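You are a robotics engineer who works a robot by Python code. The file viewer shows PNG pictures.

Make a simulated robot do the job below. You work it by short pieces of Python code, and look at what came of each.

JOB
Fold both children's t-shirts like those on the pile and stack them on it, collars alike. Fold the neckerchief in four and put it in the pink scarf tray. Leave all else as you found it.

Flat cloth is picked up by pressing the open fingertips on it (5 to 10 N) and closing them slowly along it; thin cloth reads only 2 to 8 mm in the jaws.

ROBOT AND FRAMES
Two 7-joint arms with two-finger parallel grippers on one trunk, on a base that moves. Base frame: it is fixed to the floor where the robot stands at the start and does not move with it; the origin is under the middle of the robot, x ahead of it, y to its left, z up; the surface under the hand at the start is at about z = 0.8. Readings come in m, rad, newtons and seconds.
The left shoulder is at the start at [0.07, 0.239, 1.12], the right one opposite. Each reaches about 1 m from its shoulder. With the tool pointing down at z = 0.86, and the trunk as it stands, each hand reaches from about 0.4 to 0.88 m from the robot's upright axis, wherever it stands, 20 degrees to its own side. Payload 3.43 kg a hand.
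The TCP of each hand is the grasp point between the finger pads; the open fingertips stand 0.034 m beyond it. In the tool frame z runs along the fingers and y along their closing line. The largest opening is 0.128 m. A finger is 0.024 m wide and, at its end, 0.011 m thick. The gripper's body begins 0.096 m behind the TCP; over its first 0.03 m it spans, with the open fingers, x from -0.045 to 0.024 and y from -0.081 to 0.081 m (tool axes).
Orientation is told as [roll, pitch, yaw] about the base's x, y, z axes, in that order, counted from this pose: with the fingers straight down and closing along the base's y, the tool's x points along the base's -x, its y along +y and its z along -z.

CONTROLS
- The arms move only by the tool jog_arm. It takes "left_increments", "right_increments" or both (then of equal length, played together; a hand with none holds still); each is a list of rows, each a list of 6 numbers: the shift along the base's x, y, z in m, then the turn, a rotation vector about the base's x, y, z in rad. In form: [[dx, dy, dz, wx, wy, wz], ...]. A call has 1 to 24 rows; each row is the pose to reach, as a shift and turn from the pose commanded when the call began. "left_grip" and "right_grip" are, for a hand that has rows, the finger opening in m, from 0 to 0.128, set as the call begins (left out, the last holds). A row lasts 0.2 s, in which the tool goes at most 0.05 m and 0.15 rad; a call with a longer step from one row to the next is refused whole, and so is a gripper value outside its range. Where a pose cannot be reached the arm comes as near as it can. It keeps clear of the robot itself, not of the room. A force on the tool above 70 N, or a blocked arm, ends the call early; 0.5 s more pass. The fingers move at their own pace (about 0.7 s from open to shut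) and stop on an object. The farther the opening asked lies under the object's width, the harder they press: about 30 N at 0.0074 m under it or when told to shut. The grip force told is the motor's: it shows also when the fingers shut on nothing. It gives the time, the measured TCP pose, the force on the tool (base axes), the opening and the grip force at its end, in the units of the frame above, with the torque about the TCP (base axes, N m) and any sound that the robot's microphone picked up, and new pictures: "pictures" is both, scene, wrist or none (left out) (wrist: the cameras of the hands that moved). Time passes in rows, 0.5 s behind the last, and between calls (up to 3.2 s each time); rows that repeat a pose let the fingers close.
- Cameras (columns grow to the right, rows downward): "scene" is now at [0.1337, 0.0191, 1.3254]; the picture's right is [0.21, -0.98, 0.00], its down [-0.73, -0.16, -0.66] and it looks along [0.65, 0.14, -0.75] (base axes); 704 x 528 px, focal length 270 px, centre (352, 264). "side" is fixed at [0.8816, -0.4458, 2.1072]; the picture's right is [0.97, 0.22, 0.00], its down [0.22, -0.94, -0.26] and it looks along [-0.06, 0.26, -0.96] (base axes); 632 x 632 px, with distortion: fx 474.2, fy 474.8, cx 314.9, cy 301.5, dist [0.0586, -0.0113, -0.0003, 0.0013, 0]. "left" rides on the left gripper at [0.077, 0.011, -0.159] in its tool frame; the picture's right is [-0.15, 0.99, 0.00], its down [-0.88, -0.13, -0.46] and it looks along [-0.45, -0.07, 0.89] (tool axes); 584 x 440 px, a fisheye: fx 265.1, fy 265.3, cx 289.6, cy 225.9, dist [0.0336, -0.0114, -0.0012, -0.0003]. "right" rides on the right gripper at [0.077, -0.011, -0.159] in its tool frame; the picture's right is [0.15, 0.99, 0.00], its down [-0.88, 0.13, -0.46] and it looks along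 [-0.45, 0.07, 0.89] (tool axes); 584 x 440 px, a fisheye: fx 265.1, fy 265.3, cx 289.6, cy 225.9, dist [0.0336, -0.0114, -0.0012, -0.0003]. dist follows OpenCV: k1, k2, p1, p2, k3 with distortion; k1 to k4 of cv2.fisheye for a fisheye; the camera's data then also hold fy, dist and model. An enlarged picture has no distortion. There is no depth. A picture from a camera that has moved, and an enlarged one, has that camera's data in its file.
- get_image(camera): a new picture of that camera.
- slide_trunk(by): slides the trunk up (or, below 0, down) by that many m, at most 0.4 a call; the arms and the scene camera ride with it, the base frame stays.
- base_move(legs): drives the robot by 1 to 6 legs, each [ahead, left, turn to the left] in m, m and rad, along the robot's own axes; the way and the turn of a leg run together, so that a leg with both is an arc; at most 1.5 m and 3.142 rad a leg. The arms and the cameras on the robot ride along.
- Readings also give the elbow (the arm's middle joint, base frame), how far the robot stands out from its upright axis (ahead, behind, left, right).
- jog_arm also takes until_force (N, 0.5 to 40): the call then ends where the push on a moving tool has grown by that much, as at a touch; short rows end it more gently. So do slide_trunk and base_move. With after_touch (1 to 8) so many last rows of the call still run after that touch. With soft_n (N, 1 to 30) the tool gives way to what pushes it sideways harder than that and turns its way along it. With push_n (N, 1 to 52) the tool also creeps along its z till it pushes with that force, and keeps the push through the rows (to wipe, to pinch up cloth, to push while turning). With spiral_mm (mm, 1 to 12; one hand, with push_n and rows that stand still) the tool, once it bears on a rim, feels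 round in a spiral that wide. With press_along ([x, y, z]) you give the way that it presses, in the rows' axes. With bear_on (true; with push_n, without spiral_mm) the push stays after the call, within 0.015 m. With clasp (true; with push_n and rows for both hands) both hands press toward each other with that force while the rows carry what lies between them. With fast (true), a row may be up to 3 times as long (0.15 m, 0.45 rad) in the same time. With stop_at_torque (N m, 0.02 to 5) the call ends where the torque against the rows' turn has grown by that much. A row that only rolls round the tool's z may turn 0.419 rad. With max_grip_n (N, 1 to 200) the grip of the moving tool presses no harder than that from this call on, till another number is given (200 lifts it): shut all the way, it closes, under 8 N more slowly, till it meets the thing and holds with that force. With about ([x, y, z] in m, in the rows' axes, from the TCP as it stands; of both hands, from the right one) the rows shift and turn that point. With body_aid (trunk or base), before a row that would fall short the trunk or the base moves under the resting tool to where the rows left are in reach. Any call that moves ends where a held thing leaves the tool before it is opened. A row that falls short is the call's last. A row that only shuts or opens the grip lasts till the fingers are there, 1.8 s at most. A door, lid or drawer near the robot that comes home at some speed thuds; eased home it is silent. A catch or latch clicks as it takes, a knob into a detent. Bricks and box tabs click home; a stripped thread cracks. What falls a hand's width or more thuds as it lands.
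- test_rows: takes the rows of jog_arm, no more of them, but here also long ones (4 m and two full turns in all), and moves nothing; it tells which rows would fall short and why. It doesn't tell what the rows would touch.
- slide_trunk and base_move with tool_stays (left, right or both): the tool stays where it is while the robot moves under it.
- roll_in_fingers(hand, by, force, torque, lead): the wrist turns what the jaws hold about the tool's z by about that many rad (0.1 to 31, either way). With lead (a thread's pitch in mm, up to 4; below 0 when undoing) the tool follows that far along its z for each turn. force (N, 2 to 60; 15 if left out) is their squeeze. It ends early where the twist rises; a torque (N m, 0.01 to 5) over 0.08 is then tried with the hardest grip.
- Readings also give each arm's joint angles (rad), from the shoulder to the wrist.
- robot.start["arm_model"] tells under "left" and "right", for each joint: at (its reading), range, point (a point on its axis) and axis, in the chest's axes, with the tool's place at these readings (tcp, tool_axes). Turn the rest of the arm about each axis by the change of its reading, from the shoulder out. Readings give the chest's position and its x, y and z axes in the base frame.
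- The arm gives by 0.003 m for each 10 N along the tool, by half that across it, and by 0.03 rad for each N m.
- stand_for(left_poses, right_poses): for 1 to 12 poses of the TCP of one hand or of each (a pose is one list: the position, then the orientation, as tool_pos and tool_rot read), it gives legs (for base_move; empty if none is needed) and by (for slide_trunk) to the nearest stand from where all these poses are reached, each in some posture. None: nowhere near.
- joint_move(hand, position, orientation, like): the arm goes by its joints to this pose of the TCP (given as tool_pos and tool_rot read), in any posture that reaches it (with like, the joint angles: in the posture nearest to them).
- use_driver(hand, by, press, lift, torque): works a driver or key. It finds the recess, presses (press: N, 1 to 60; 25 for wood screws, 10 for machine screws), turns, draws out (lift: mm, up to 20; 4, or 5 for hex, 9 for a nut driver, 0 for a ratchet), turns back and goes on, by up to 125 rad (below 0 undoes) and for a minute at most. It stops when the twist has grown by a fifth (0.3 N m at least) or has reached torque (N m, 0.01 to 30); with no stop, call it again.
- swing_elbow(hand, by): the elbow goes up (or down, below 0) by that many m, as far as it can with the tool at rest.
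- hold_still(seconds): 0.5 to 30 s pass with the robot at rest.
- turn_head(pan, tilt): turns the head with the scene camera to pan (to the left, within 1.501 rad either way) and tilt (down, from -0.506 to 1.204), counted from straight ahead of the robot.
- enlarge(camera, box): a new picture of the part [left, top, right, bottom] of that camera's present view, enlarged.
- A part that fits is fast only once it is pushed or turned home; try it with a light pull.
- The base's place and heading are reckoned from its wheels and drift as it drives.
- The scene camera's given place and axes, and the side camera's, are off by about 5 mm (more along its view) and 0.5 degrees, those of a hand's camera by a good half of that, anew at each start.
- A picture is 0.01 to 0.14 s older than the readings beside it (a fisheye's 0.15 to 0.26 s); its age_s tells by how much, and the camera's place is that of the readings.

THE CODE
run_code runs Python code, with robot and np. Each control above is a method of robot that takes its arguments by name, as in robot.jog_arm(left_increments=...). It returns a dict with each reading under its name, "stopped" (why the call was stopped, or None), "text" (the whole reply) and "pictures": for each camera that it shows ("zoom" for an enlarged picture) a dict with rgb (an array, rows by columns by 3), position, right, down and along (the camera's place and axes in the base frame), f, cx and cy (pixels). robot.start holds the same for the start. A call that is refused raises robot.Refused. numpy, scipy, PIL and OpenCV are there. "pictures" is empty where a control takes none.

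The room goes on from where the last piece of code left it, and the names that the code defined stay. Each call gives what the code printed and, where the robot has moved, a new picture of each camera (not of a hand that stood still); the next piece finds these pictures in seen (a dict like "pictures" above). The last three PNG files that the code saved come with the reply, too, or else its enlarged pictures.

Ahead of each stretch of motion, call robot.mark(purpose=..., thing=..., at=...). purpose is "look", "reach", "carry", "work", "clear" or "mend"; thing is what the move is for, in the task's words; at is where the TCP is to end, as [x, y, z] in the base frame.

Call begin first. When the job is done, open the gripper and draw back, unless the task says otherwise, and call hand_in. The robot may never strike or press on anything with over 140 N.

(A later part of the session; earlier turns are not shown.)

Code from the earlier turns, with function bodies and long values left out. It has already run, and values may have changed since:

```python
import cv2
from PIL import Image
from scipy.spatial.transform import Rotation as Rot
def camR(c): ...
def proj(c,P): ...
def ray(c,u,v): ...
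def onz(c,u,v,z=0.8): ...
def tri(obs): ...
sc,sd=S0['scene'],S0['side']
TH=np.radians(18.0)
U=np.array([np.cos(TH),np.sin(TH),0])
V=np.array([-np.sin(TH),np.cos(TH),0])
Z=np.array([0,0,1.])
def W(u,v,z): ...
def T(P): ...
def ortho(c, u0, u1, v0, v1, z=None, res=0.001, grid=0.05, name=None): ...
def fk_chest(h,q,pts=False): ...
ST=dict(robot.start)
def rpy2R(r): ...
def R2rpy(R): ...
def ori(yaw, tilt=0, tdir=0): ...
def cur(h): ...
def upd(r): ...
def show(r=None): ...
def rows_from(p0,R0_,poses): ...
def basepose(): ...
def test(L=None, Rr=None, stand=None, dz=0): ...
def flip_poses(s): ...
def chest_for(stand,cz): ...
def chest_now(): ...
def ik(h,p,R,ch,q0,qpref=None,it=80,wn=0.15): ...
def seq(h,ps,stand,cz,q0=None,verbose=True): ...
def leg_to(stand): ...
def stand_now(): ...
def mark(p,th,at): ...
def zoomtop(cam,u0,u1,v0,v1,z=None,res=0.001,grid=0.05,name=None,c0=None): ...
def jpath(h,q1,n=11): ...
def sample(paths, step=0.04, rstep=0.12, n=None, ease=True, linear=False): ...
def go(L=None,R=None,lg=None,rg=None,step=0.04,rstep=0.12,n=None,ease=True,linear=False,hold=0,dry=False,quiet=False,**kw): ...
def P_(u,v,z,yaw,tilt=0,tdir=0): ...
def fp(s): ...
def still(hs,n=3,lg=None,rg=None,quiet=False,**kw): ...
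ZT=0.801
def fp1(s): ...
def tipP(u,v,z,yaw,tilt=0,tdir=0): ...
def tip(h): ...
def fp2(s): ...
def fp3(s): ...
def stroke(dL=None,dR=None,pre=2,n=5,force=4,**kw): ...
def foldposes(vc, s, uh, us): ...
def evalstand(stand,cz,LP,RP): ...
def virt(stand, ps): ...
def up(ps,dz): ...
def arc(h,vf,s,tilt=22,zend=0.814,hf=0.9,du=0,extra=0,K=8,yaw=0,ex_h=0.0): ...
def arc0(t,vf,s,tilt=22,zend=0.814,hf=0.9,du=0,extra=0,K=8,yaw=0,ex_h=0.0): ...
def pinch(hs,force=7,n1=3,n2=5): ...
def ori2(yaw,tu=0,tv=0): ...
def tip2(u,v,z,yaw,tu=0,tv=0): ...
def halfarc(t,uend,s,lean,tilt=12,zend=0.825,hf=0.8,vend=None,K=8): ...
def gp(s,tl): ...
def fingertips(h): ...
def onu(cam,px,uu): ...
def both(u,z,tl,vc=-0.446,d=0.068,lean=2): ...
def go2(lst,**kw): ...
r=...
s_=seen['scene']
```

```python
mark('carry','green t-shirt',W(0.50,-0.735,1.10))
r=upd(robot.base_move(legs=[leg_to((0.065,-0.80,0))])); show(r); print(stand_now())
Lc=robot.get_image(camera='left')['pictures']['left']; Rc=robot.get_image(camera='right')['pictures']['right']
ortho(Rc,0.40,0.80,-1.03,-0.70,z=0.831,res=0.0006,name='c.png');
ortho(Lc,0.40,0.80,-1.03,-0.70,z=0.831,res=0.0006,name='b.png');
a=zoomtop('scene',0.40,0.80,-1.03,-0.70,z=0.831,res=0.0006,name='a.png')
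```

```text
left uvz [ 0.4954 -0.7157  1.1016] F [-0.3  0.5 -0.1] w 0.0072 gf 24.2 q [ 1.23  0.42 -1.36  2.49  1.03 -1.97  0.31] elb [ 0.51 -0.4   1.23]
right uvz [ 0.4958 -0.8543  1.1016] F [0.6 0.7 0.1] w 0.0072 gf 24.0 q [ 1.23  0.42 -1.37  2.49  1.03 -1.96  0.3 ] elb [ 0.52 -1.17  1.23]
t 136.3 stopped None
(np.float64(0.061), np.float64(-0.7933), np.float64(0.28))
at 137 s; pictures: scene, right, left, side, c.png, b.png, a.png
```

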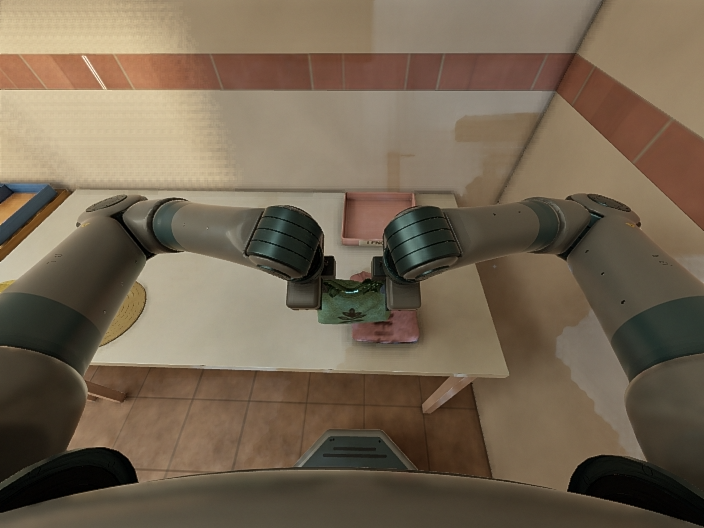

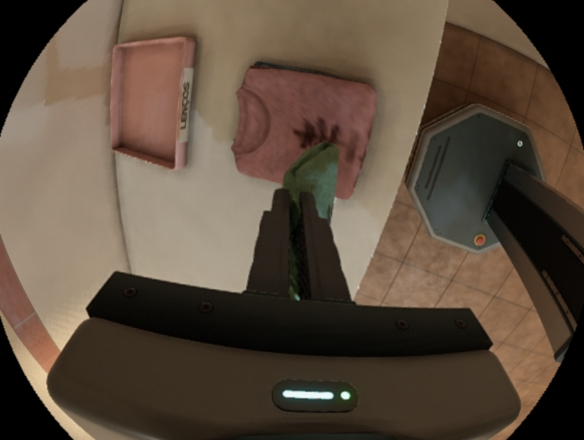

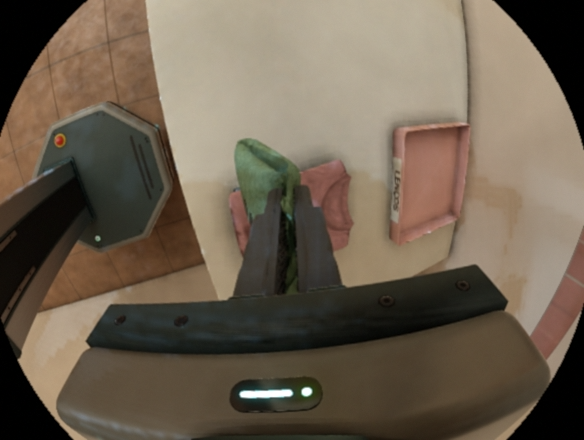

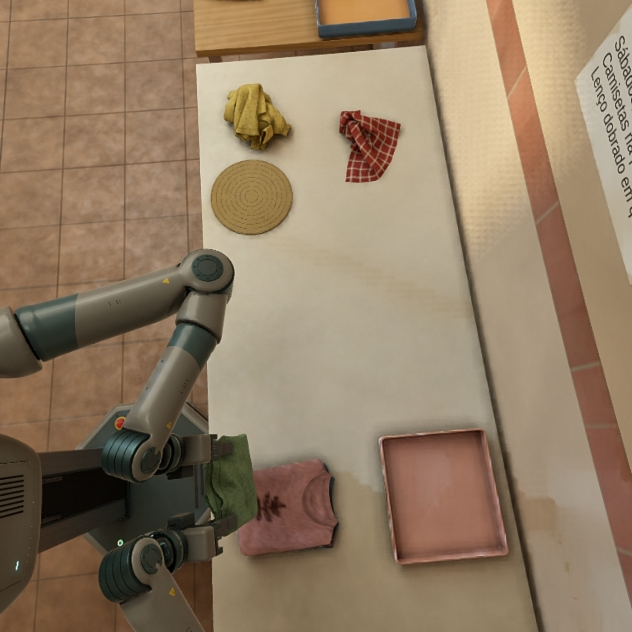

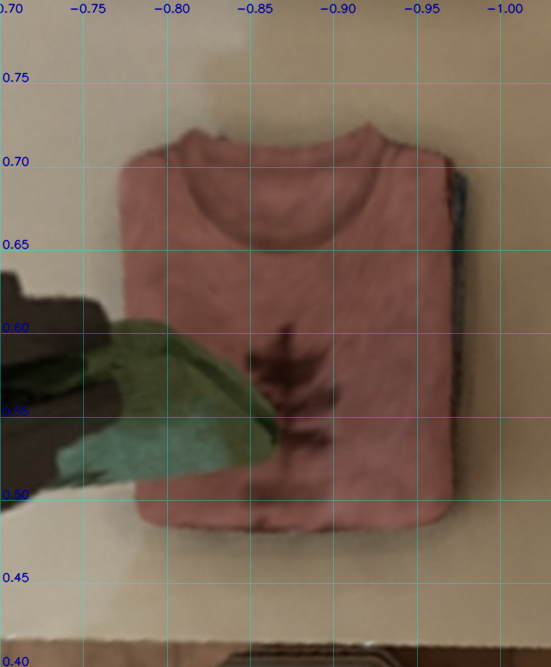

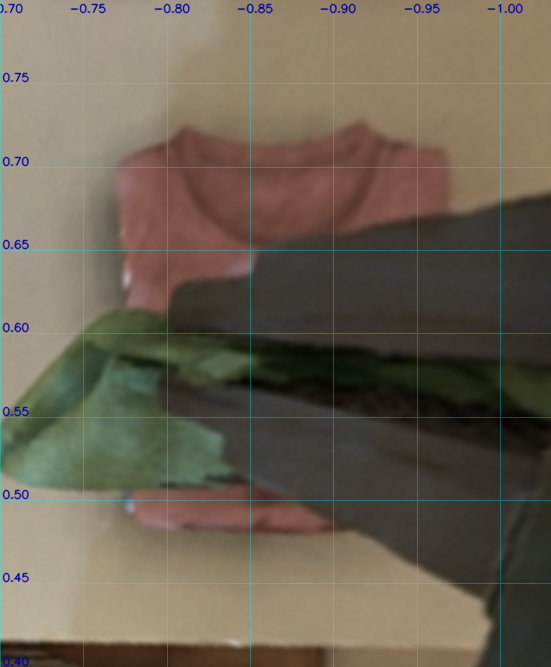

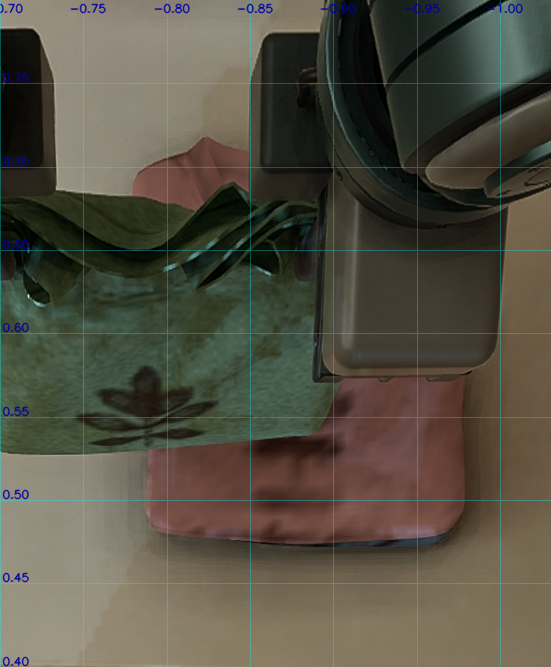

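```python
kw=dict(vc=-0.877,d=0.069)
path=[both(0.492,1.042,18,**kw),both(0.492,1.015,12,**kw),both(0.56,0.975,-2,**kw),both(0.628,0.905,-17,**kw),both(0.659,0.857,-28,**kw)]
t=test([p[0] for p in path],[p[1] for p in path]); print(t)
if t.startswith('every'):
    mark('carry','green t-shirt',path[-1][0][0])
    r=go2(path,step=0.025,rstep=0.1); print(tip('left'),tip('right'))
    a=zoomtop('scene',0.40,0.80,-1.05,-0.70,z=0.845,res=0.0006,name='a.png')
```

```text
right hand would fall short: row 1 (row 1: joint 4 at its end (1 is at the shoulder); short by 0.071 m and 0.052 rad; another posture of the arm reaches the last pose; with body_aid the robot looks for a place from which the rows are in reach)
at 137 s; pictures: scene, side
```

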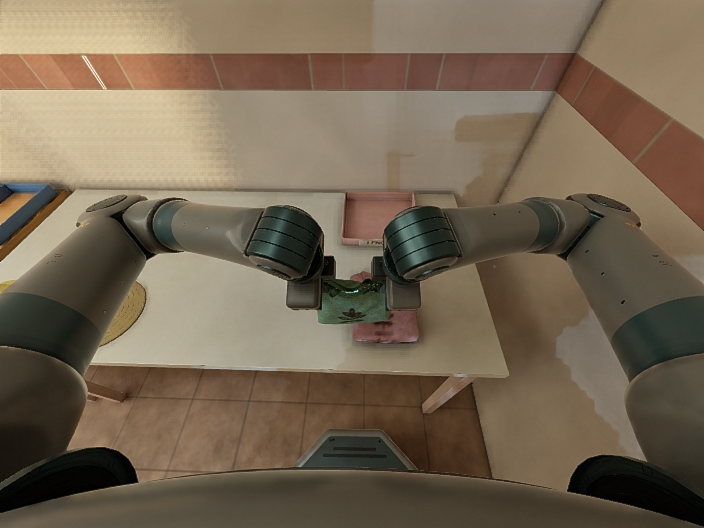

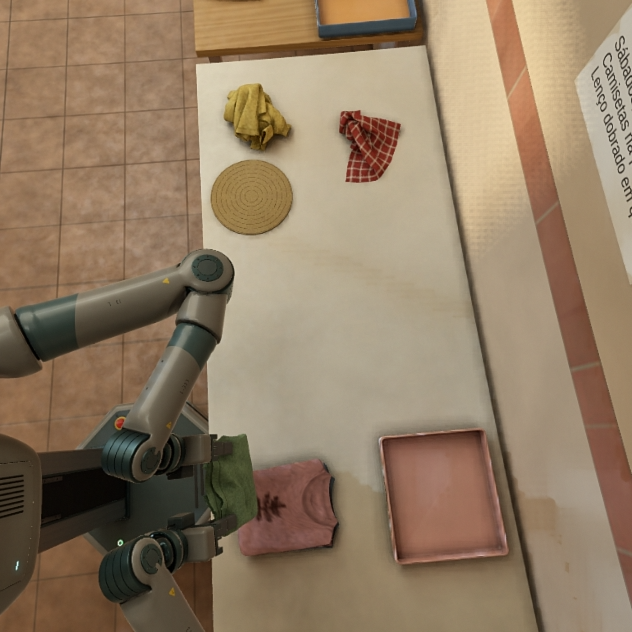

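```python
path=[both(0.505,1.055,11,vc=-0.835,d=0.069),both(0.499,1.038,4,**kw),both(0.499,1.015,1,**kw),both(0.562,0.975,-7,**kw),both(0.628,0.905,-18,**kw),both(0.659,0.857,-28,**kw)]
t=test([p[0] for p in path],[p[1] for p in path]); print(t)
if t.startswith('every'):
    mark('carry','green t-shirt',path[-1][0][0])
    r=go2(path,step=0.025,rstep=0.1); print(tip('left'),tip('right'))
    a=zoomtop('scene',0.40,0.80,-1.05,-0.70,z=0.845,res=0.0006,name='a.png')
```

```text
every row is in reach
left uvz [ 0.6744 -0.808   0.8869] F [ 0.  -1.6  3.7] w 0.0076 gf 26.1 q [ 1.16 -0.06 -1.47  0.66  1.57 -1.67 -0.86] elb [ 0.52 -0.6   1.19]
right uvz [ 0.676  -0.951   0.8873] F [-1.   0.3  3.5] w 0.0074 gf 24.6 q [ 1.14  0.34 -1.46  0.99  1.58 -1.69 -0.91] elb [ 0.51 -1.14  1.19]
t 140.8 stopped None
[ 0.6582 -0.8091  0.8571] [ 0.6598 -0.9497  0.8574]
at 141 s; pictures: scene, right, left, side, a.png
```

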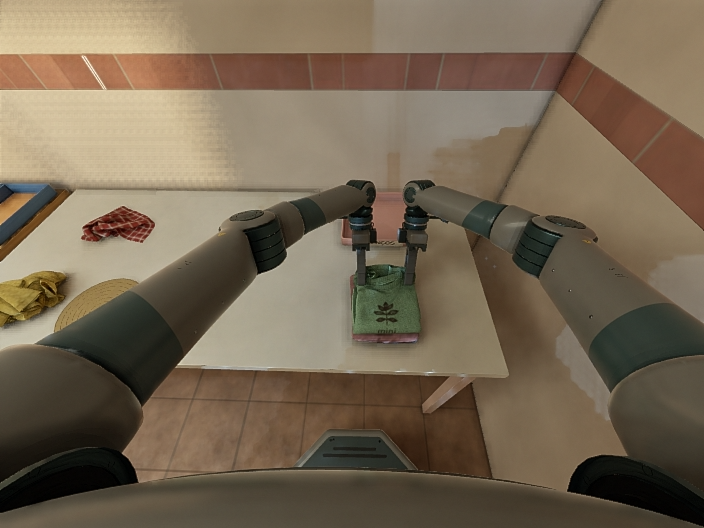

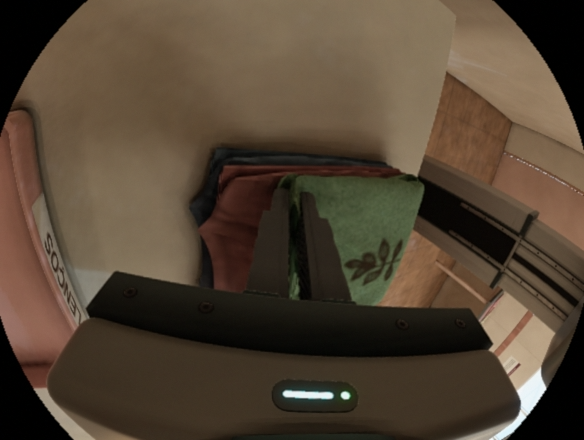

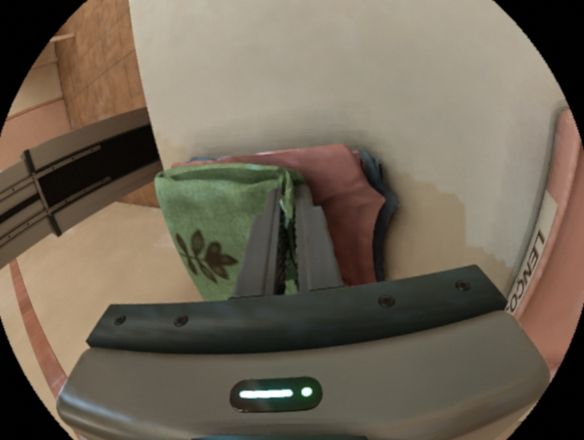

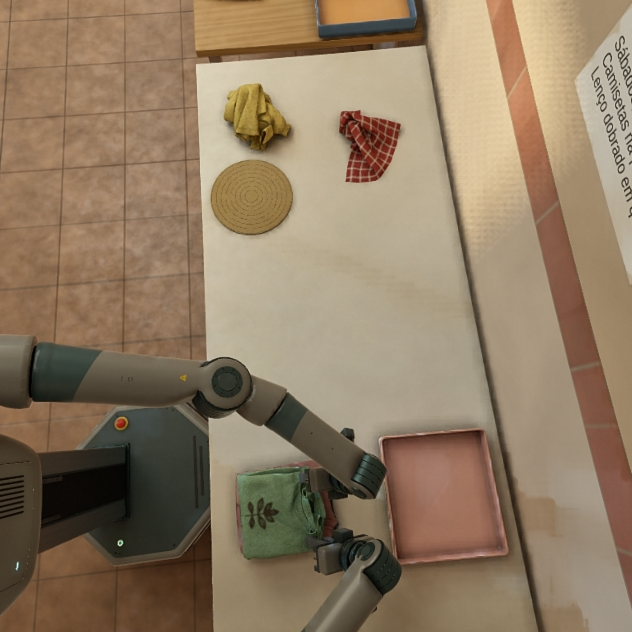

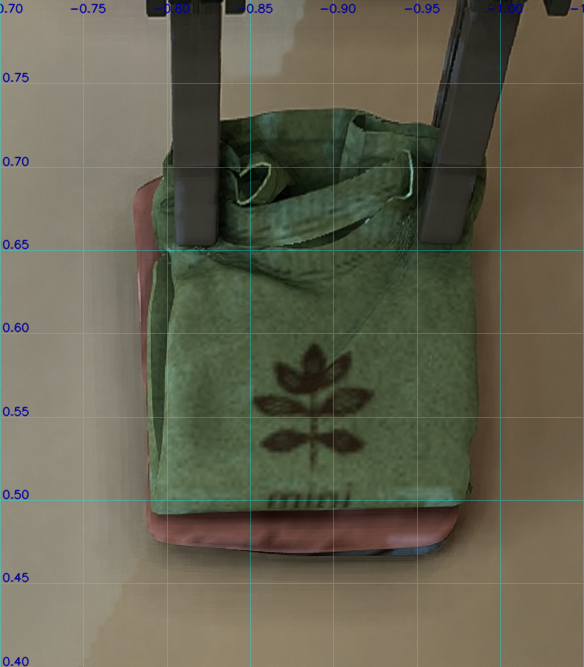

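```python
kw=dict(vc=-0.879,d=0.07)
path=[both(0.660,0.868,-22,**kw),both(0.675,0.872,-12,**kw),both(0.71,0.870,-4,**kw),both(0.75,0.871,2,**kw),both(0.755,0.92,6,vc=-0.875,d=0.10)]
t=test([p[0] for p in path],[p[1] for p in path]); print(t)
mark('clear','green t-shirt',path[-1][0][0])
r=go2(path,lg=0.04,rg=0.04,step=0.018,rstep=0.1)
a=zoomtop('scene',0.40,0.80,-1.05,-0.70,z=0.855,res=0.0006,name='a.png')
a=robot.enlarge(camera='left',box=[60,90,340,310])
```

```text
every row is in reach
left uvz [ 0.7541 -0.7759  0.9527] F [0.3 0.2 0. ] w 0.0397 gf 0.2 q [ 1.28  0.22 -1.56  1.3   1.22 -1.37 -0.47] elb [ 0.54 -0.49  1.24]
right uvz [ 0.7513 -0.9746  0.9529] F [ 0.  -0.1 -0.1] w 0.0403 gf 0.0 q [ 1.23  0.56 -1.48  1.48  1.22 -1.37 -0.63] elb [ 0.49 -1.23  1.24]
t 145.1 stopped None
at 145 s; pictures: scene, right, left, side, a.png
```

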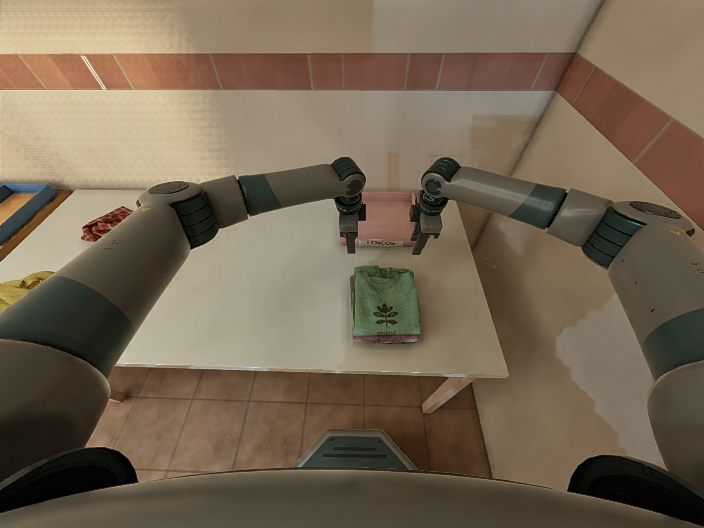

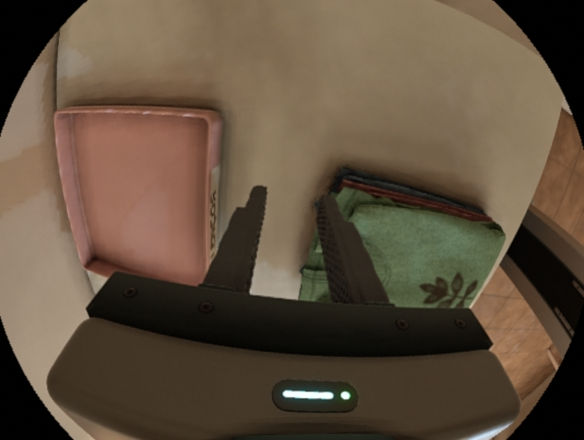

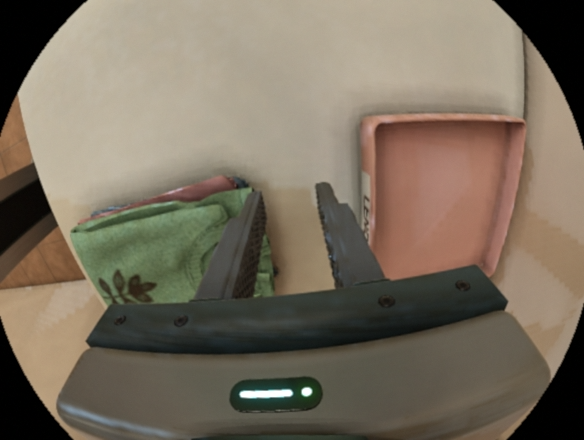

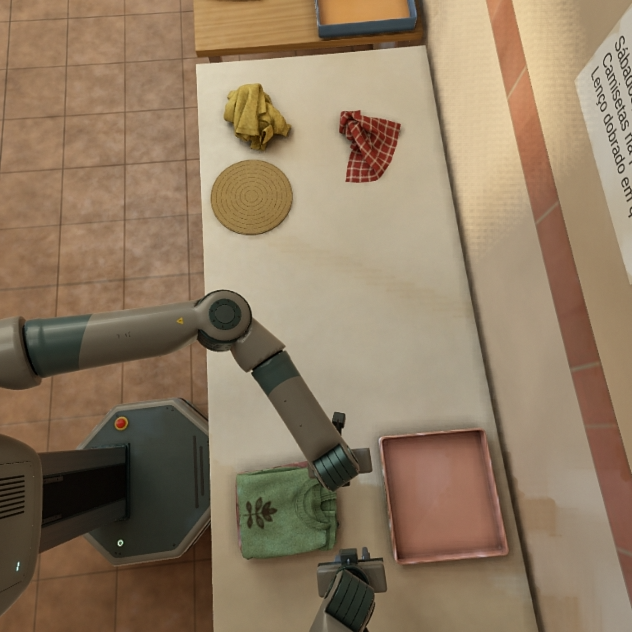

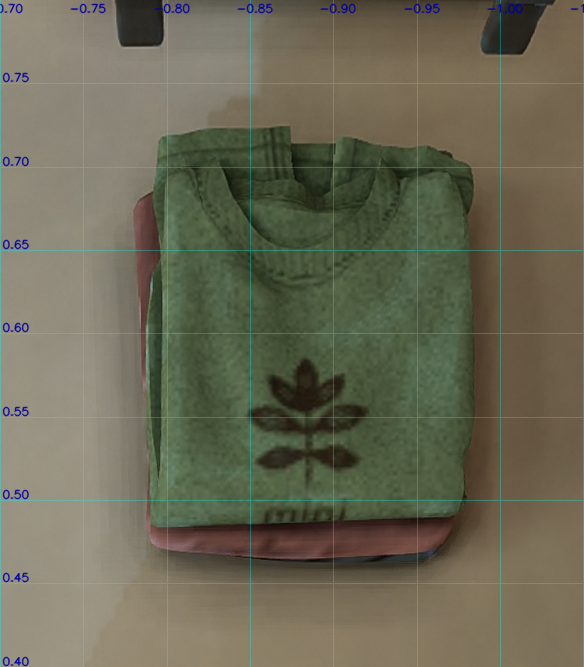

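```python
a=robot.enlarge(camera='side',box=[225,445,355,575])['pictures']['zoom']
b=robot.enlarge(camera='scene',box=[335,250,440,355])['pictures']['zoom']
ZS1=robot.enlarge(camera='side', box=[212,72,302,162])['pictures']['zoom']
```

```text
at 145 s; pictures: 228_zoom.png, 229_zoom.png, 230_zoom.png
```

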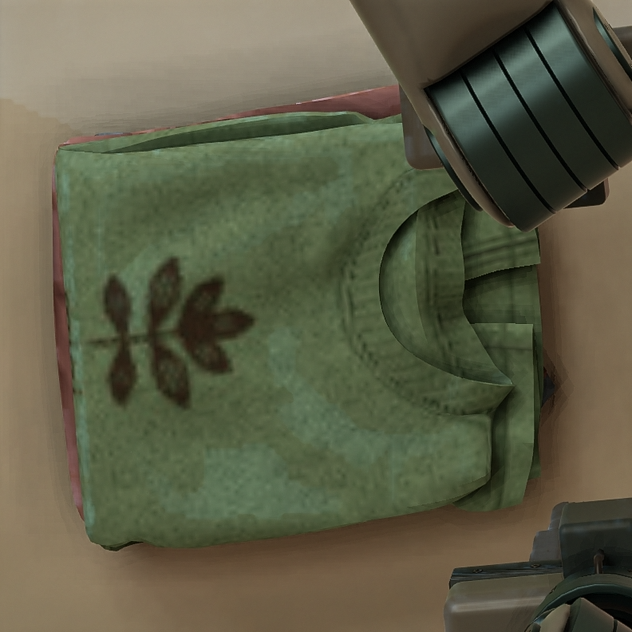

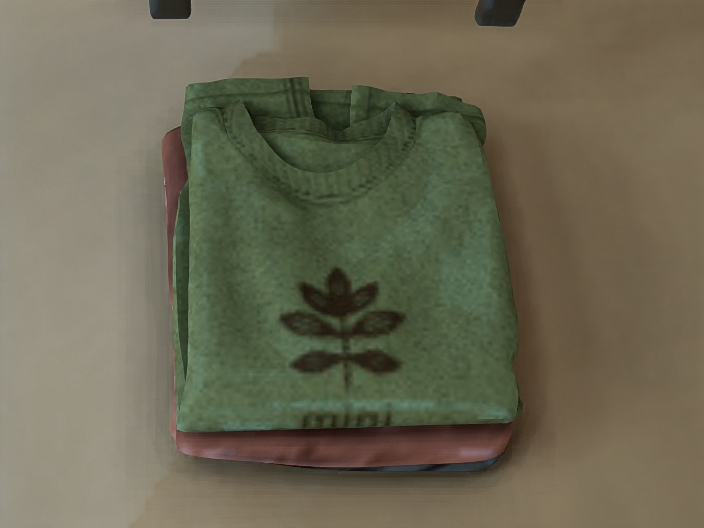

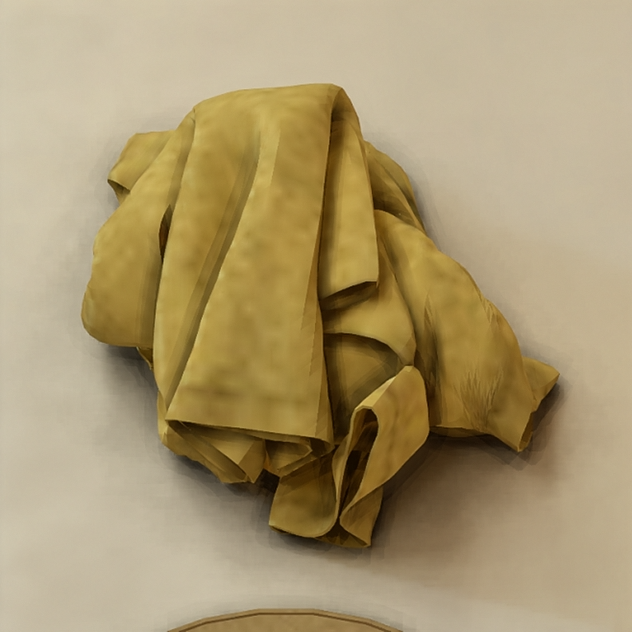

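```python
mark('reach','yellow t-shirt',W(0.77,0.02,0.95))
r=upd(robot.base_move(legs=[leg_to((0.08,0.0,0))])); show(r); print(stand_now())
Lc=robot.get_image(camera='left')['pictures']['left']; Sc=r['pictures']['scene']
def zoomat(cam,P,half,c0=None):
    c0=c0 or robot.get_image(camera=cam)['pictures'][cam]
    pts=np.array([P+half*np.array(d) for d in[(1,0,0),(-1,0,0),(0,1,0),(0,-1,0),(0,0,.6),(0,0,-.6)]])
    px=proj(c0,pts); H,Wd=c0['rgb'].shape[:2]
    box=[int(max(0,px[:,0].min())),int(max(0,px[:,1].min())),int(min(Wd,px[:,0].max())),int(min(H,px[:,1].max()))]
    return robot.enlarge(camera=cam,box=box)['pictures']['zoom']
a=zoomat('scene',W(0.6,0.28,0.83),0.16); b=zoomat('left',W(0.6,0.28,0.83),0.16)
```

```text
left uvz [0.7714 0.03   0.9532] F [0.4 0.  0.3] w 0.0397 gf 0.1 q [ 1.28  0.22 -1.56  1.3   1.22 -1.36 -0.47] elb [0.56 0.32 1.24]
right uvz [ 0.7689 -0.169   0.9541] F [ 0.2 -0.4 -0.4] w 0.0403 gf 0.0 q [ 1.23  0.56 -1.48  1.48  1.22 -1.37 -0.63] elb [ 0.51 -0.42  1.24]
t 149.5 stopped None
(np.float64(0.0834), np.float64(0.0153), np.float64(0.56))
at 150 s; pictures: scene, right, left, side, 234_zoom.png, 236_zoom.png
```

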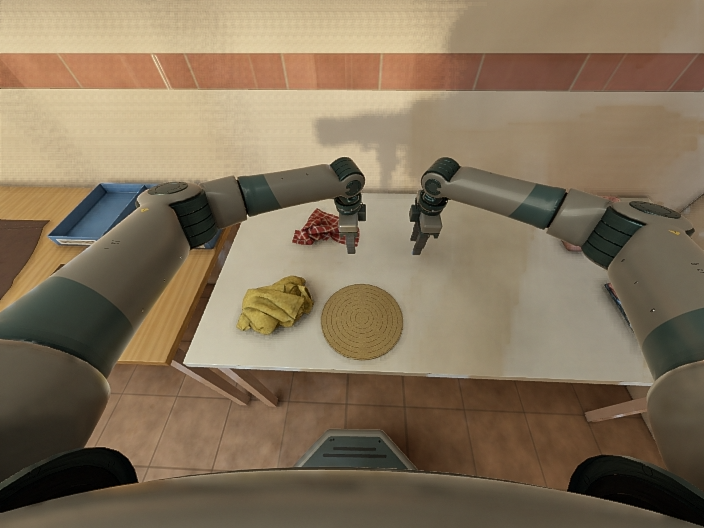

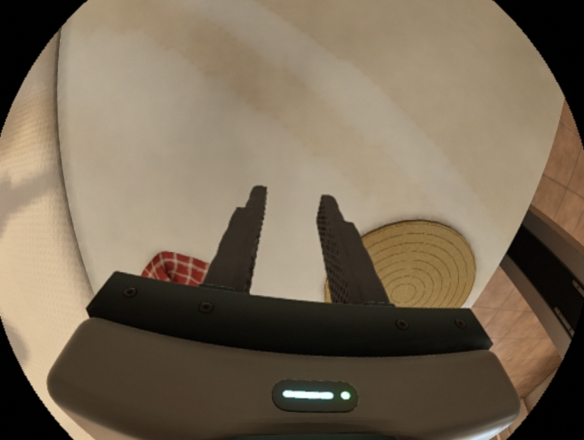

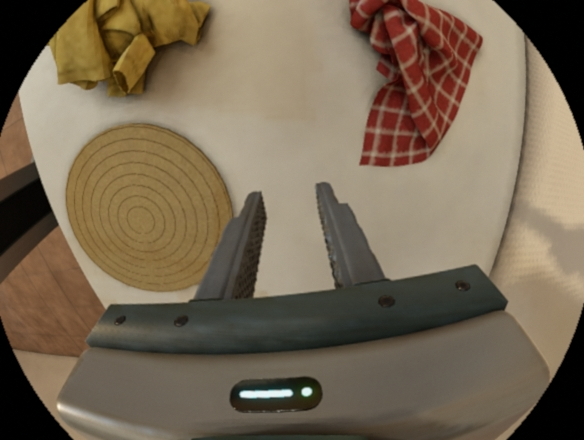

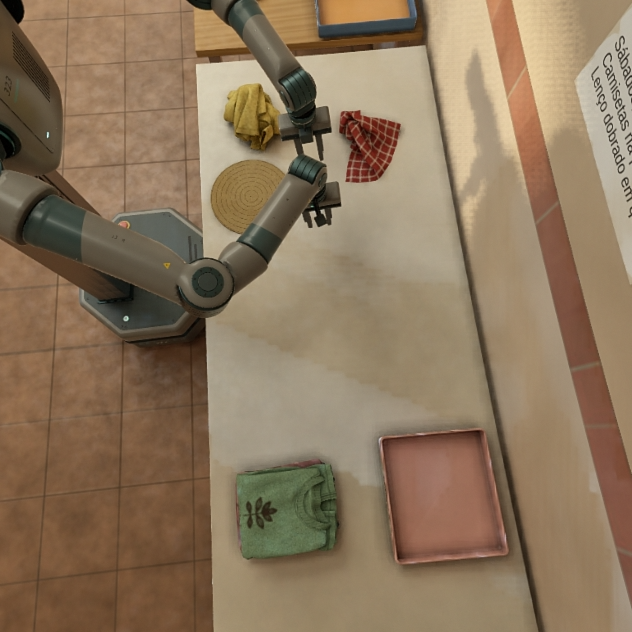

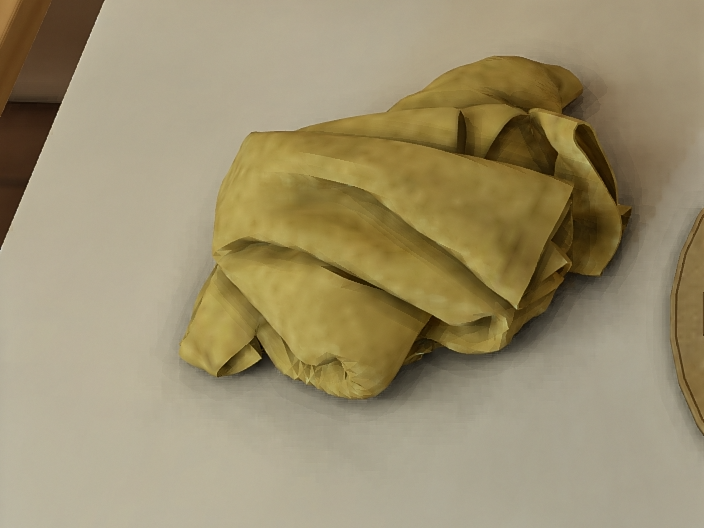

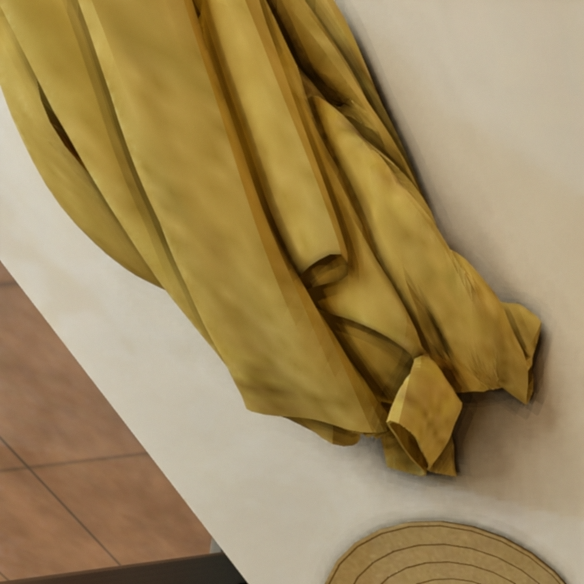

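```python
mark('reach','yellow t-shirt',W(0.70,0.215,0.94))
r=go([P_(0.70,0.215,0.94,-90)],None,lg=0.05)
b=zoomat('left',W(0.62,0.26,0.83),0.13); ZL2=b
b2=zoomat('left',W(0.68,0.23,0.82),0.06)
```

```text
left uvz [0.6996 0.2154 0.9394] F [-0.2 -0.6  0.5] w 0.0493 gf 0.0 q [ 1.24  0.63 -1.56  1.63  1.29 -1.4  -0.56] elb [0.49 0.48 1.24]
right uvz [ 0.7681 -0.1678  0.9543] F [-0.4 -0.3 -0.2] w 0.0403 gf 0.0 q [ 1.23  0.56 -1.48  1.48  1.22 -1.37 -0.64] elb [ 0.51 -0.42  1.24]
t 152.0 stopped None
at 152 s; pictures: scene, left, side, 240_zoom.png, 242_zoom.png
```

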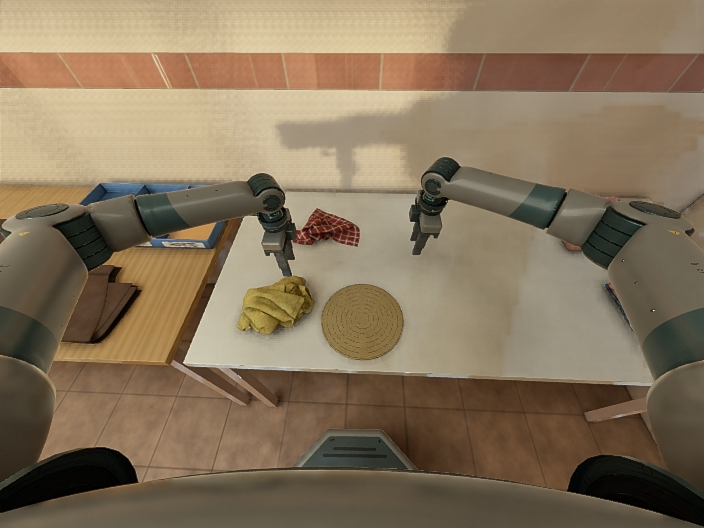

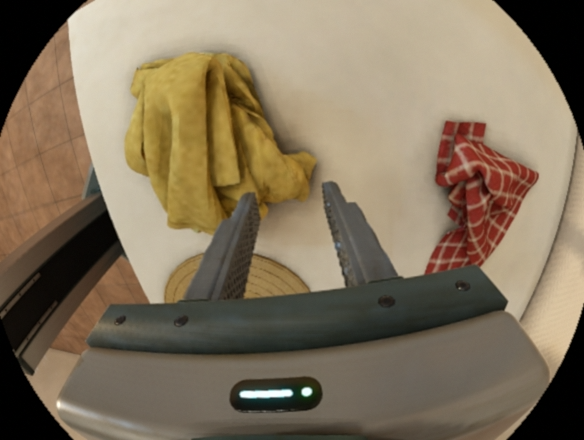

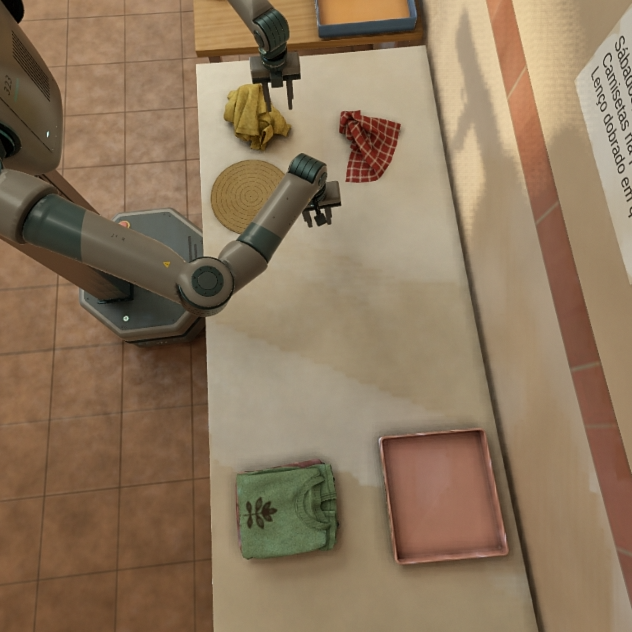

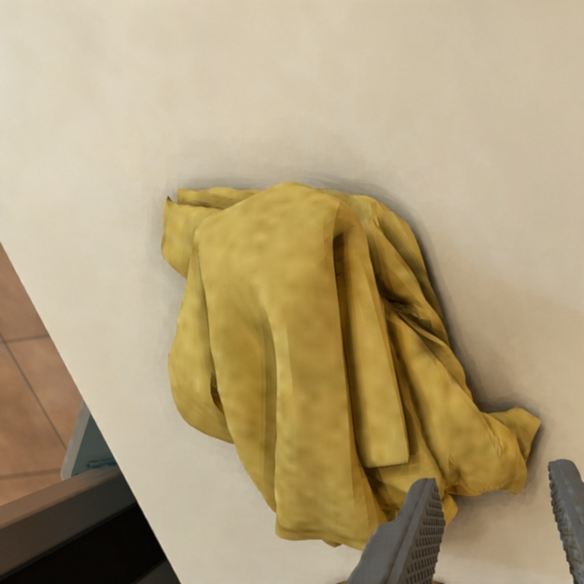

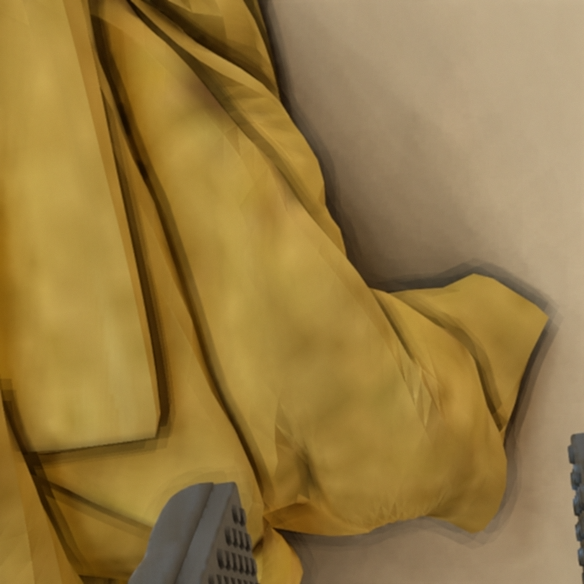

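```python
for nm,p1,p2 in(('tipA',(557,372),(548,317)),('tipB',(526,451),(490,530)),('hem corner',(378,283),(162,437))):
    P,res=tri([(ZS1,*p1),(b2,*p2)]); print(nm,T(P),res)
for px in[(548,317),(490,530),(478,273),(400,400),(270,530)]: print(px,T(onz(b2,*px,0.812)))
Lc=robot.get_image(camera='left')['pictures']['left']
print('mat centre by left cam / side', T(onz(seen['scene'],360,317,0.805)), T(onz(sd,251,196,0.805)))
ortho(b2,0.58,0.76,0.16,0.34,z=0.815,res=0.0003,grid=0.02,name='a.png');
```

```text
tipA [0.72   0.2242 0.8211] [0.0122 0.0122]
tipB [0.7029 0.1806 0.8266] [0.0115 0.0115]
hem corner [0.6466 0.229  0.8775] [0.012 0.012]
(548, 317) [0.7329 0.2227 0.812 ]
(490, 530) [0.7145 0.1748 0.812 ]
(478, 273) [0.7189 0.2343 0.812 ]
(400, 400) [0.6981 0.209  0.812 ]
(270, 530) [0.6631 0.1824 0.812 ]
mat centre by left cam / side [ 0.5817 -0.006   0.805 ] [0.5684 0.0034 0.805 ]
at 152 s; pictures: a.png
```

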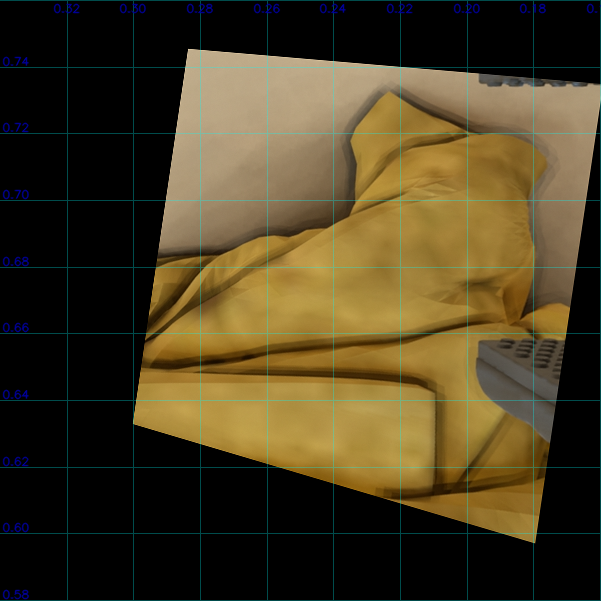

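```python
from scipy.optimize import least_squares
from scipy.ndimage import gaussian_filter1d, map_coordinates
TH0=np.radians(18.0); O=np.zeros(3)
def W(u,v,z): return O+u*U+v*V+z*Z
def T(P): P=np.asarray(P,float)-O; return np.array([P@U,P@V,P[2]])
def D(u,v,z=0): return u*U+v*V+z*Z
def setframe(th,o):
    global TH,U,V,O
    TH=th; U=np.array([np.cos(TH),np.sin(TH),0]); V=np.array([-np.sin(TH),np.cos(TH),0]); O=np.array(o,float)
def fix(cam,c):
    c=dict(c)
    if cam=='side':
        M=Rot.from_euler('z',TH-TH0).as_matrix()
        c['position']=M@c['position']+O
        for k in('right','down','along'): c[k]=M@c[k]
    elif cam=='scene':
        hd=ST['robot x, y, heading'][2]; c['position']=c['position']+Rot.from_euler('z',hd).apply([0.0055,0.0072,0])
    return c
def img(cam): return fix(cam,robot.get_image(camera=cam)['pictures'][cam])
def enl(cam,box): return fix(cam,robot.enlarge(camera=cam,box=box)['pictures']['zoom'])
def ortho(c,u0,u1,v0,v1,z=None,res=0.001,grid=0.05,name=None):
    z=ZT if z is None else z
    us=np.arange(u1,u0,-res); vs=np.arange(v1,v0,-res)
    px=proj(c,O+us[:,None,None]*U+vs[None,:,None]*V+z*Z).astype(np.float32)
    im=cv2.remap(np.ascontiguousarray(c['rgb']),px[...,0],px[...,1],cv2.INTER_CUBIC); raw=im.copy()
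    if grid:
        ov=im.copy(); gu=np.arange(np.ceil(u0/grid)*grid,u1,grid); gv=np.arange(np.ceil(v0/grid)*grid,v1,grid)
        for g in gu: r=int(round((u1-g)/res)); cv2.line(ov,(0,r),(im.shape[1],r),(0,255,255),1)
        for g in gv: r=int(round((v1-g)/res)); cv2.line(ov,(r,0),(r,im.shape[0]),(0,255,255),1)
        im=cv2.addWeighted(ov,0.25,im,0.75,0)
        for g in gu: cv2.putText(im,'%.2f'%g,(2,int(round((u1-g)/res))-2),0,0.38,(0,0,160),1,cv2.LINE_AA)
        for g in gv: cv2.putText(im,'%.2f'%g,(int(round((v1-g)/res))-14,12),0,0.38,(0,0,160),1,cv2.LINE_AA)
    if name: Image.fromarray(im).save(name)
    return raw
def boxof(c,pts,pad=2):
    px=proj(c,np.array(pts)); H,Wd=c['rgb'].shape[:2]
    return [int(max(0,px[:,0].min()-pad)),int(max(0,px[:,1].min()-pad)),int(min(Wd,px[:,0].max()+pad)),int(min(H,px[:,1].max()+pad))]
def zoomtop(cam,u0,u1,v0,v1,z=None,res=0.001,grid=0.05,name=None):
    z=ZT if z is None else z
    zc=enl(cam,boxof(img(cam),[W(a,b,z) for a in np.linspace(u0,u1,5) for b in np.linspace(v0,v1,5)]))
    ortho(zc,u0,u1,v0,v1,z,res,grid,name); return zc
def zoomat(cam,P,half,hz=None):
    hz=half*0.6 if hz is None else hz
    return enl(cam,boxof(img(cam),[P+np.array(d) for d in[(half,0,0),(-half,0,0),(0,half,0),(0,-half,0),(0,0,hz),(0,0,-hz)]]))
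def stroke(dL=None,dR=None,pre=2,n=5,force=4,**kw):
    k=dict(kw)
    for h,d in(('left',dL),('right',dR)):
        if d is not None: k[h+'_increments']=[[0.0]*6]*pre+[list(map(float,D(d[0],d[1])*(i+1)/n))+[0,0,0] for i in range(n)]
    r=upd(robot.jog_arm(push_n=force,**k)); show(r); return r
def onu(cam,px,uu):
    d=ray(cam,*px); t=(uu-T(cam['position'])[0])/(d@U); return T(cam['position']+t*d).round(4)
def prof(c,P):
    px=proj(c,P); f=c['rgb'].astype(float); H,Wd=f.shape[:2]
    ok=(px[...,0]>1).all()&(px[...,0]<Wd-2).all()&(px[...,1]>1).all()&(px[...,1]<H-2).all()
    return np.stack([map_coordinates(f[...,k],[px[...,1],px[...,0]],order=1) for k in range(3)],-1),ok
def feats(c,cm=(0.568,0.003)):
    E=[];us=np.arange(1.11,1.22,0.001)
    us=np.arange(0.36,0.48,0.001)
    for v in np.arange(-1.1,0.42,0.02):
        p,ok=prof(c,np.array([W(u,v,0.8) for u in us]))
        if not ok: continue
        g=gaussian_filter1d(p[:,2],2,order=1); i=np.argmax(g[5:-5])+5
        if g[i]>3: E.append((us[i],v))
    C=[];rs=np.arange(0.08,0.17,0.001)
    for a in np.arange(0,2*np.pi,0.1):
        p,ok=prof(c,np.array([W(cm[0]+r*np.cos(a),cm[1]+r*np.sin(a),0.805) for r in rs]))
        if not ok: continue
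        g=gaussian_filter1d(p[:,2]/(p[:,0]+1),2,order=1); i=np.argmax(g[4:-4])+4
        if g[i]>0.008: C.append((cm[0]+rs[i]*np.cos(a),cm[1]+rs[i]*np.sin(a)))
    E=np.array(E);C=np.array(C)
    l=least_squares(lambda x:x[0]+x[1]*E[:,1]-E[:,0],[np.median(E[:,0]),0],loss='cauchy',f_scale=0.002)
    cc=least_squares(lambda x:np.hypot(C[:,0]-x[0],C[:,1]-x[1])-0.126,list(cm),loss='cauchy',f_scale=0.003) if len(C)>10 else None
    return l.x,int((abs(l.fun)<0.003).sum()),(cc.x if cc else None),(int((abs(cc.fun)<0.004).sum()) if cc else 0)
REF=feats(sd); print('ref',REF)
def register():
    for it in range(2):
        f=feats(img('scene'))
        dth=-(np.arctan(f[0][1])-np.arctan(REF[0][1]))
        if f[3]<18: print('mat poorly seen',f); return
        Pm=W(f[2][0],f[2][1],0); th=TH+dth
        setframe(th,Pm-REF[2][0]*np.array([np.cos(th),np.sin(th),0])-REF[2][1]*np.array([-np.sin(th),np.cos(th),0]))
    print('fit',feats(img('scene')),'dTH',round(np.degrees(TH-TH0),2),'O',O.round(4),'stand',stand_now())
register()
ortho(b2,0.58,0.76,0.16,0.34,z=0.815,res=0.0003,grid=0.02,name='a.png');
ortho(fix('side',ZS1),0.58,0.76,0.16,0.34,z=0.815,res=0.0003,grid=0.02,name='b.png');
```

```text
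ref (array([ 0.417 , -0.0046]), 71, array([0.5692, 0.0024]), 63)
fit (array([ 0.4088, -0.0045]), 49, array([0.5692, 0.0024]), 63) dTH -2.06 O [0.0101 0.0177 0.    ] stand (np.float64(0.0683), np.float64(0.0039), np.float64(2.68))
at 152 s; pictures: a.png, b.png
```

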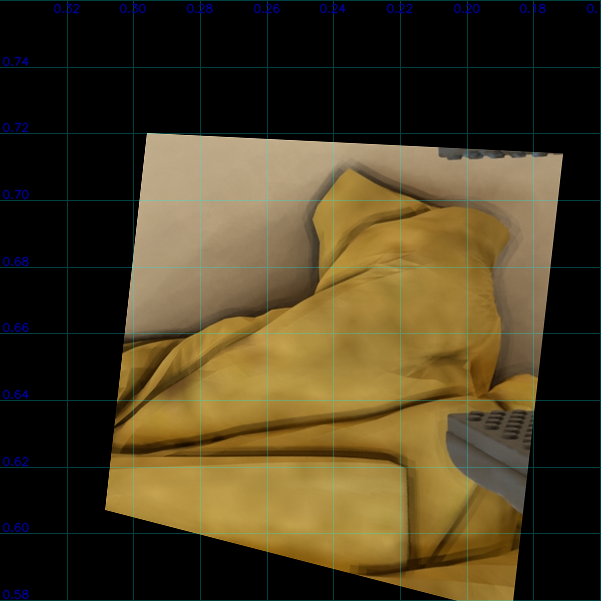

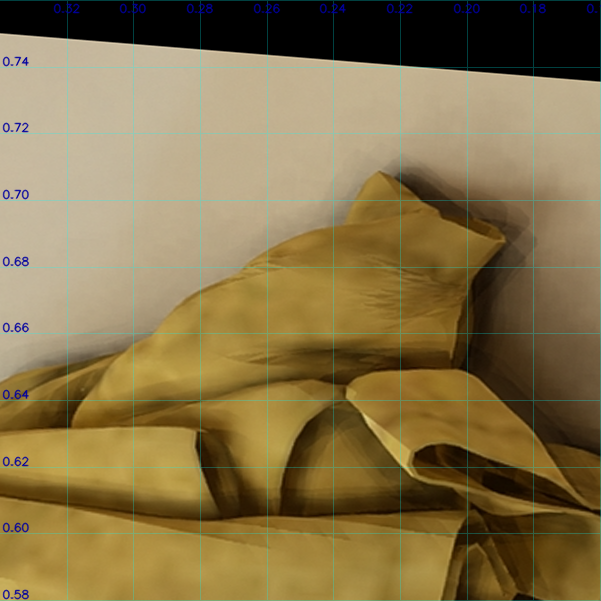

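```python
mark('reach','yellow t-shirt',W(0.68,0.214,0.84))
r=go([tip2(0.681,0.214,0.86,-90),tip2(0.681,0.214,0.813,-90)],None,lg=0.04,step=0.025)
if r['left_force'][2]<12: r=pinch(('left',),force=7)
```

```text
left uvz [0.6818 0.2147 0.8484] F [ 0.3 -0.8  1.7] w 0.0396 gf 0.2 q [ 1.13  0.54 -1.61  1.46  1.22 -1.27 -0.64] elb [0.46 0.45 1.2 ]
right uvz [ 0.7589 -0.1546  0.9544] F [-0.7  0.   0.5] w 0.0403 gf 0.0 q [ 1.23  0.56 -1.48  1.48  1.22 -1.37 -0.64] elb [ 0.51 -0.42  1.24]
t 153.6 stopped None
pressed [(0.8428, 5.5)]
left uvz [0.6802 0.214  0.8421] F [-1.7 -0.3  7.9] w 0.0058 gf 23.9 q [ 1.13  0.53 -1.61  1.44  1.21 -1.27 -0.64] elb [0.46 0.45 1.19]
right uvz [ 0.7585 -0.1546  0.9546] F [-0.3  0.1 -0.4] w 0.0403 gf 0.0 q [ 1.23  0.56 -1.48  1.48  1.22 -1.37 -0.64] elb [ 0.51 -0.42  1.24]
t 157.5 stopped None
at 158 s; pictures: scene, left, side
```

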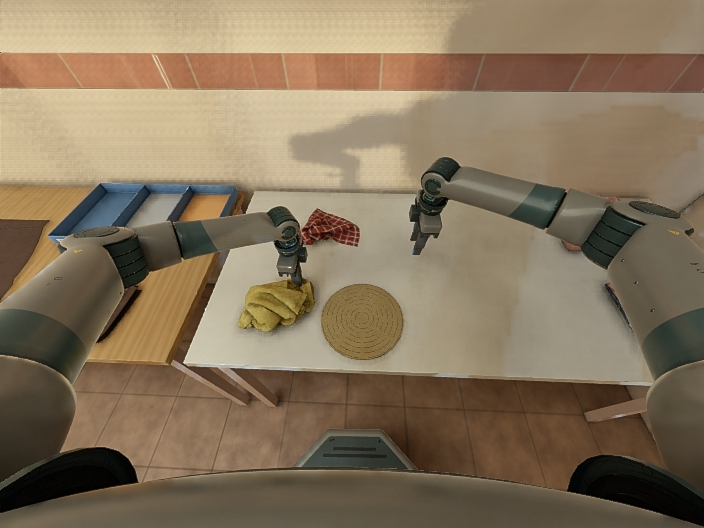

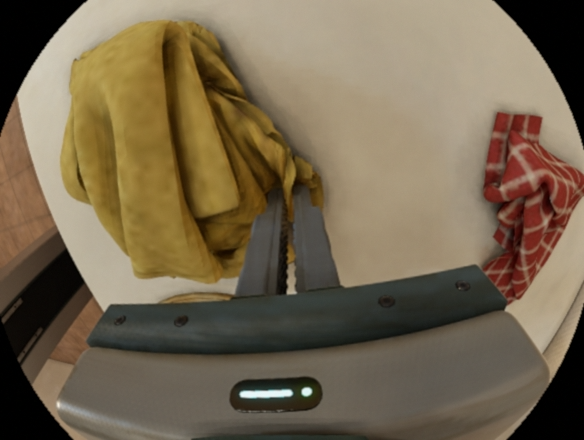

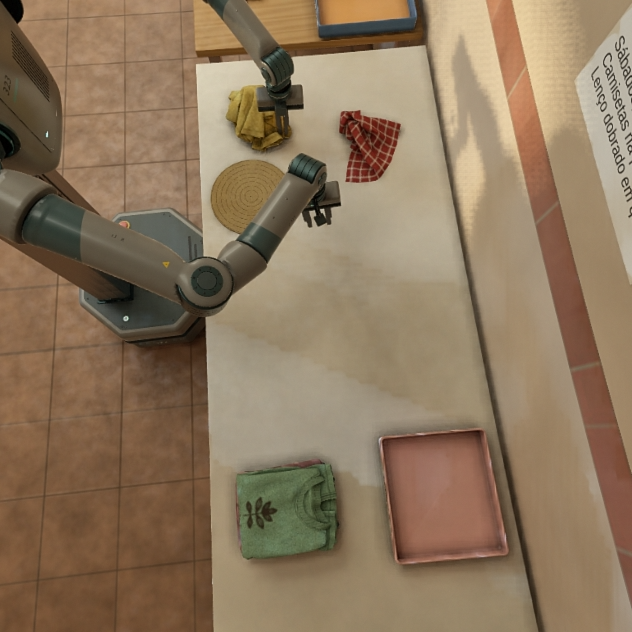

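```python
path=[tip2(0.685,0.22,0.95,-90,5),tip2(0.71,0.22,1.2,-90,35),tip2(0.78,0.17,1.42,-90,62)]
t=test(path); print(t)
mark('carry','yellow t-shirt',path[-1][0])
r=go(path,None,step=0.04)
a=zoomat('scene',W(0.78,0.17,1.12),0.2,0.34); b=zoomat('side',W(0.78,0.17,1.12),0.2,0.34)
```

```text
every row is in reach
left uvz [0.7511 0.1725 1.435 ] F [ 0.  -0.2 -1. ] w 0.0053 gf 22.2 q [ 1.81  0.64 -1.32  2.06  0.86 -1.57 -0.28] elb [0.46 0.49 1.45]
right uvz [ 0.759  -0.1543  0.9544] F [-0.2  0.1  1. ] w 0.0403 gf 0.1 q [ 1.23  0.56 -1.48  1.48  1.22 -1.37 -0.64] elb [ 0.51 -0.42  1.24]
t 161.6 stopped None
at 162 s; pictures: scene, left, side, 256_zoom.png, 258_zoom.png
```

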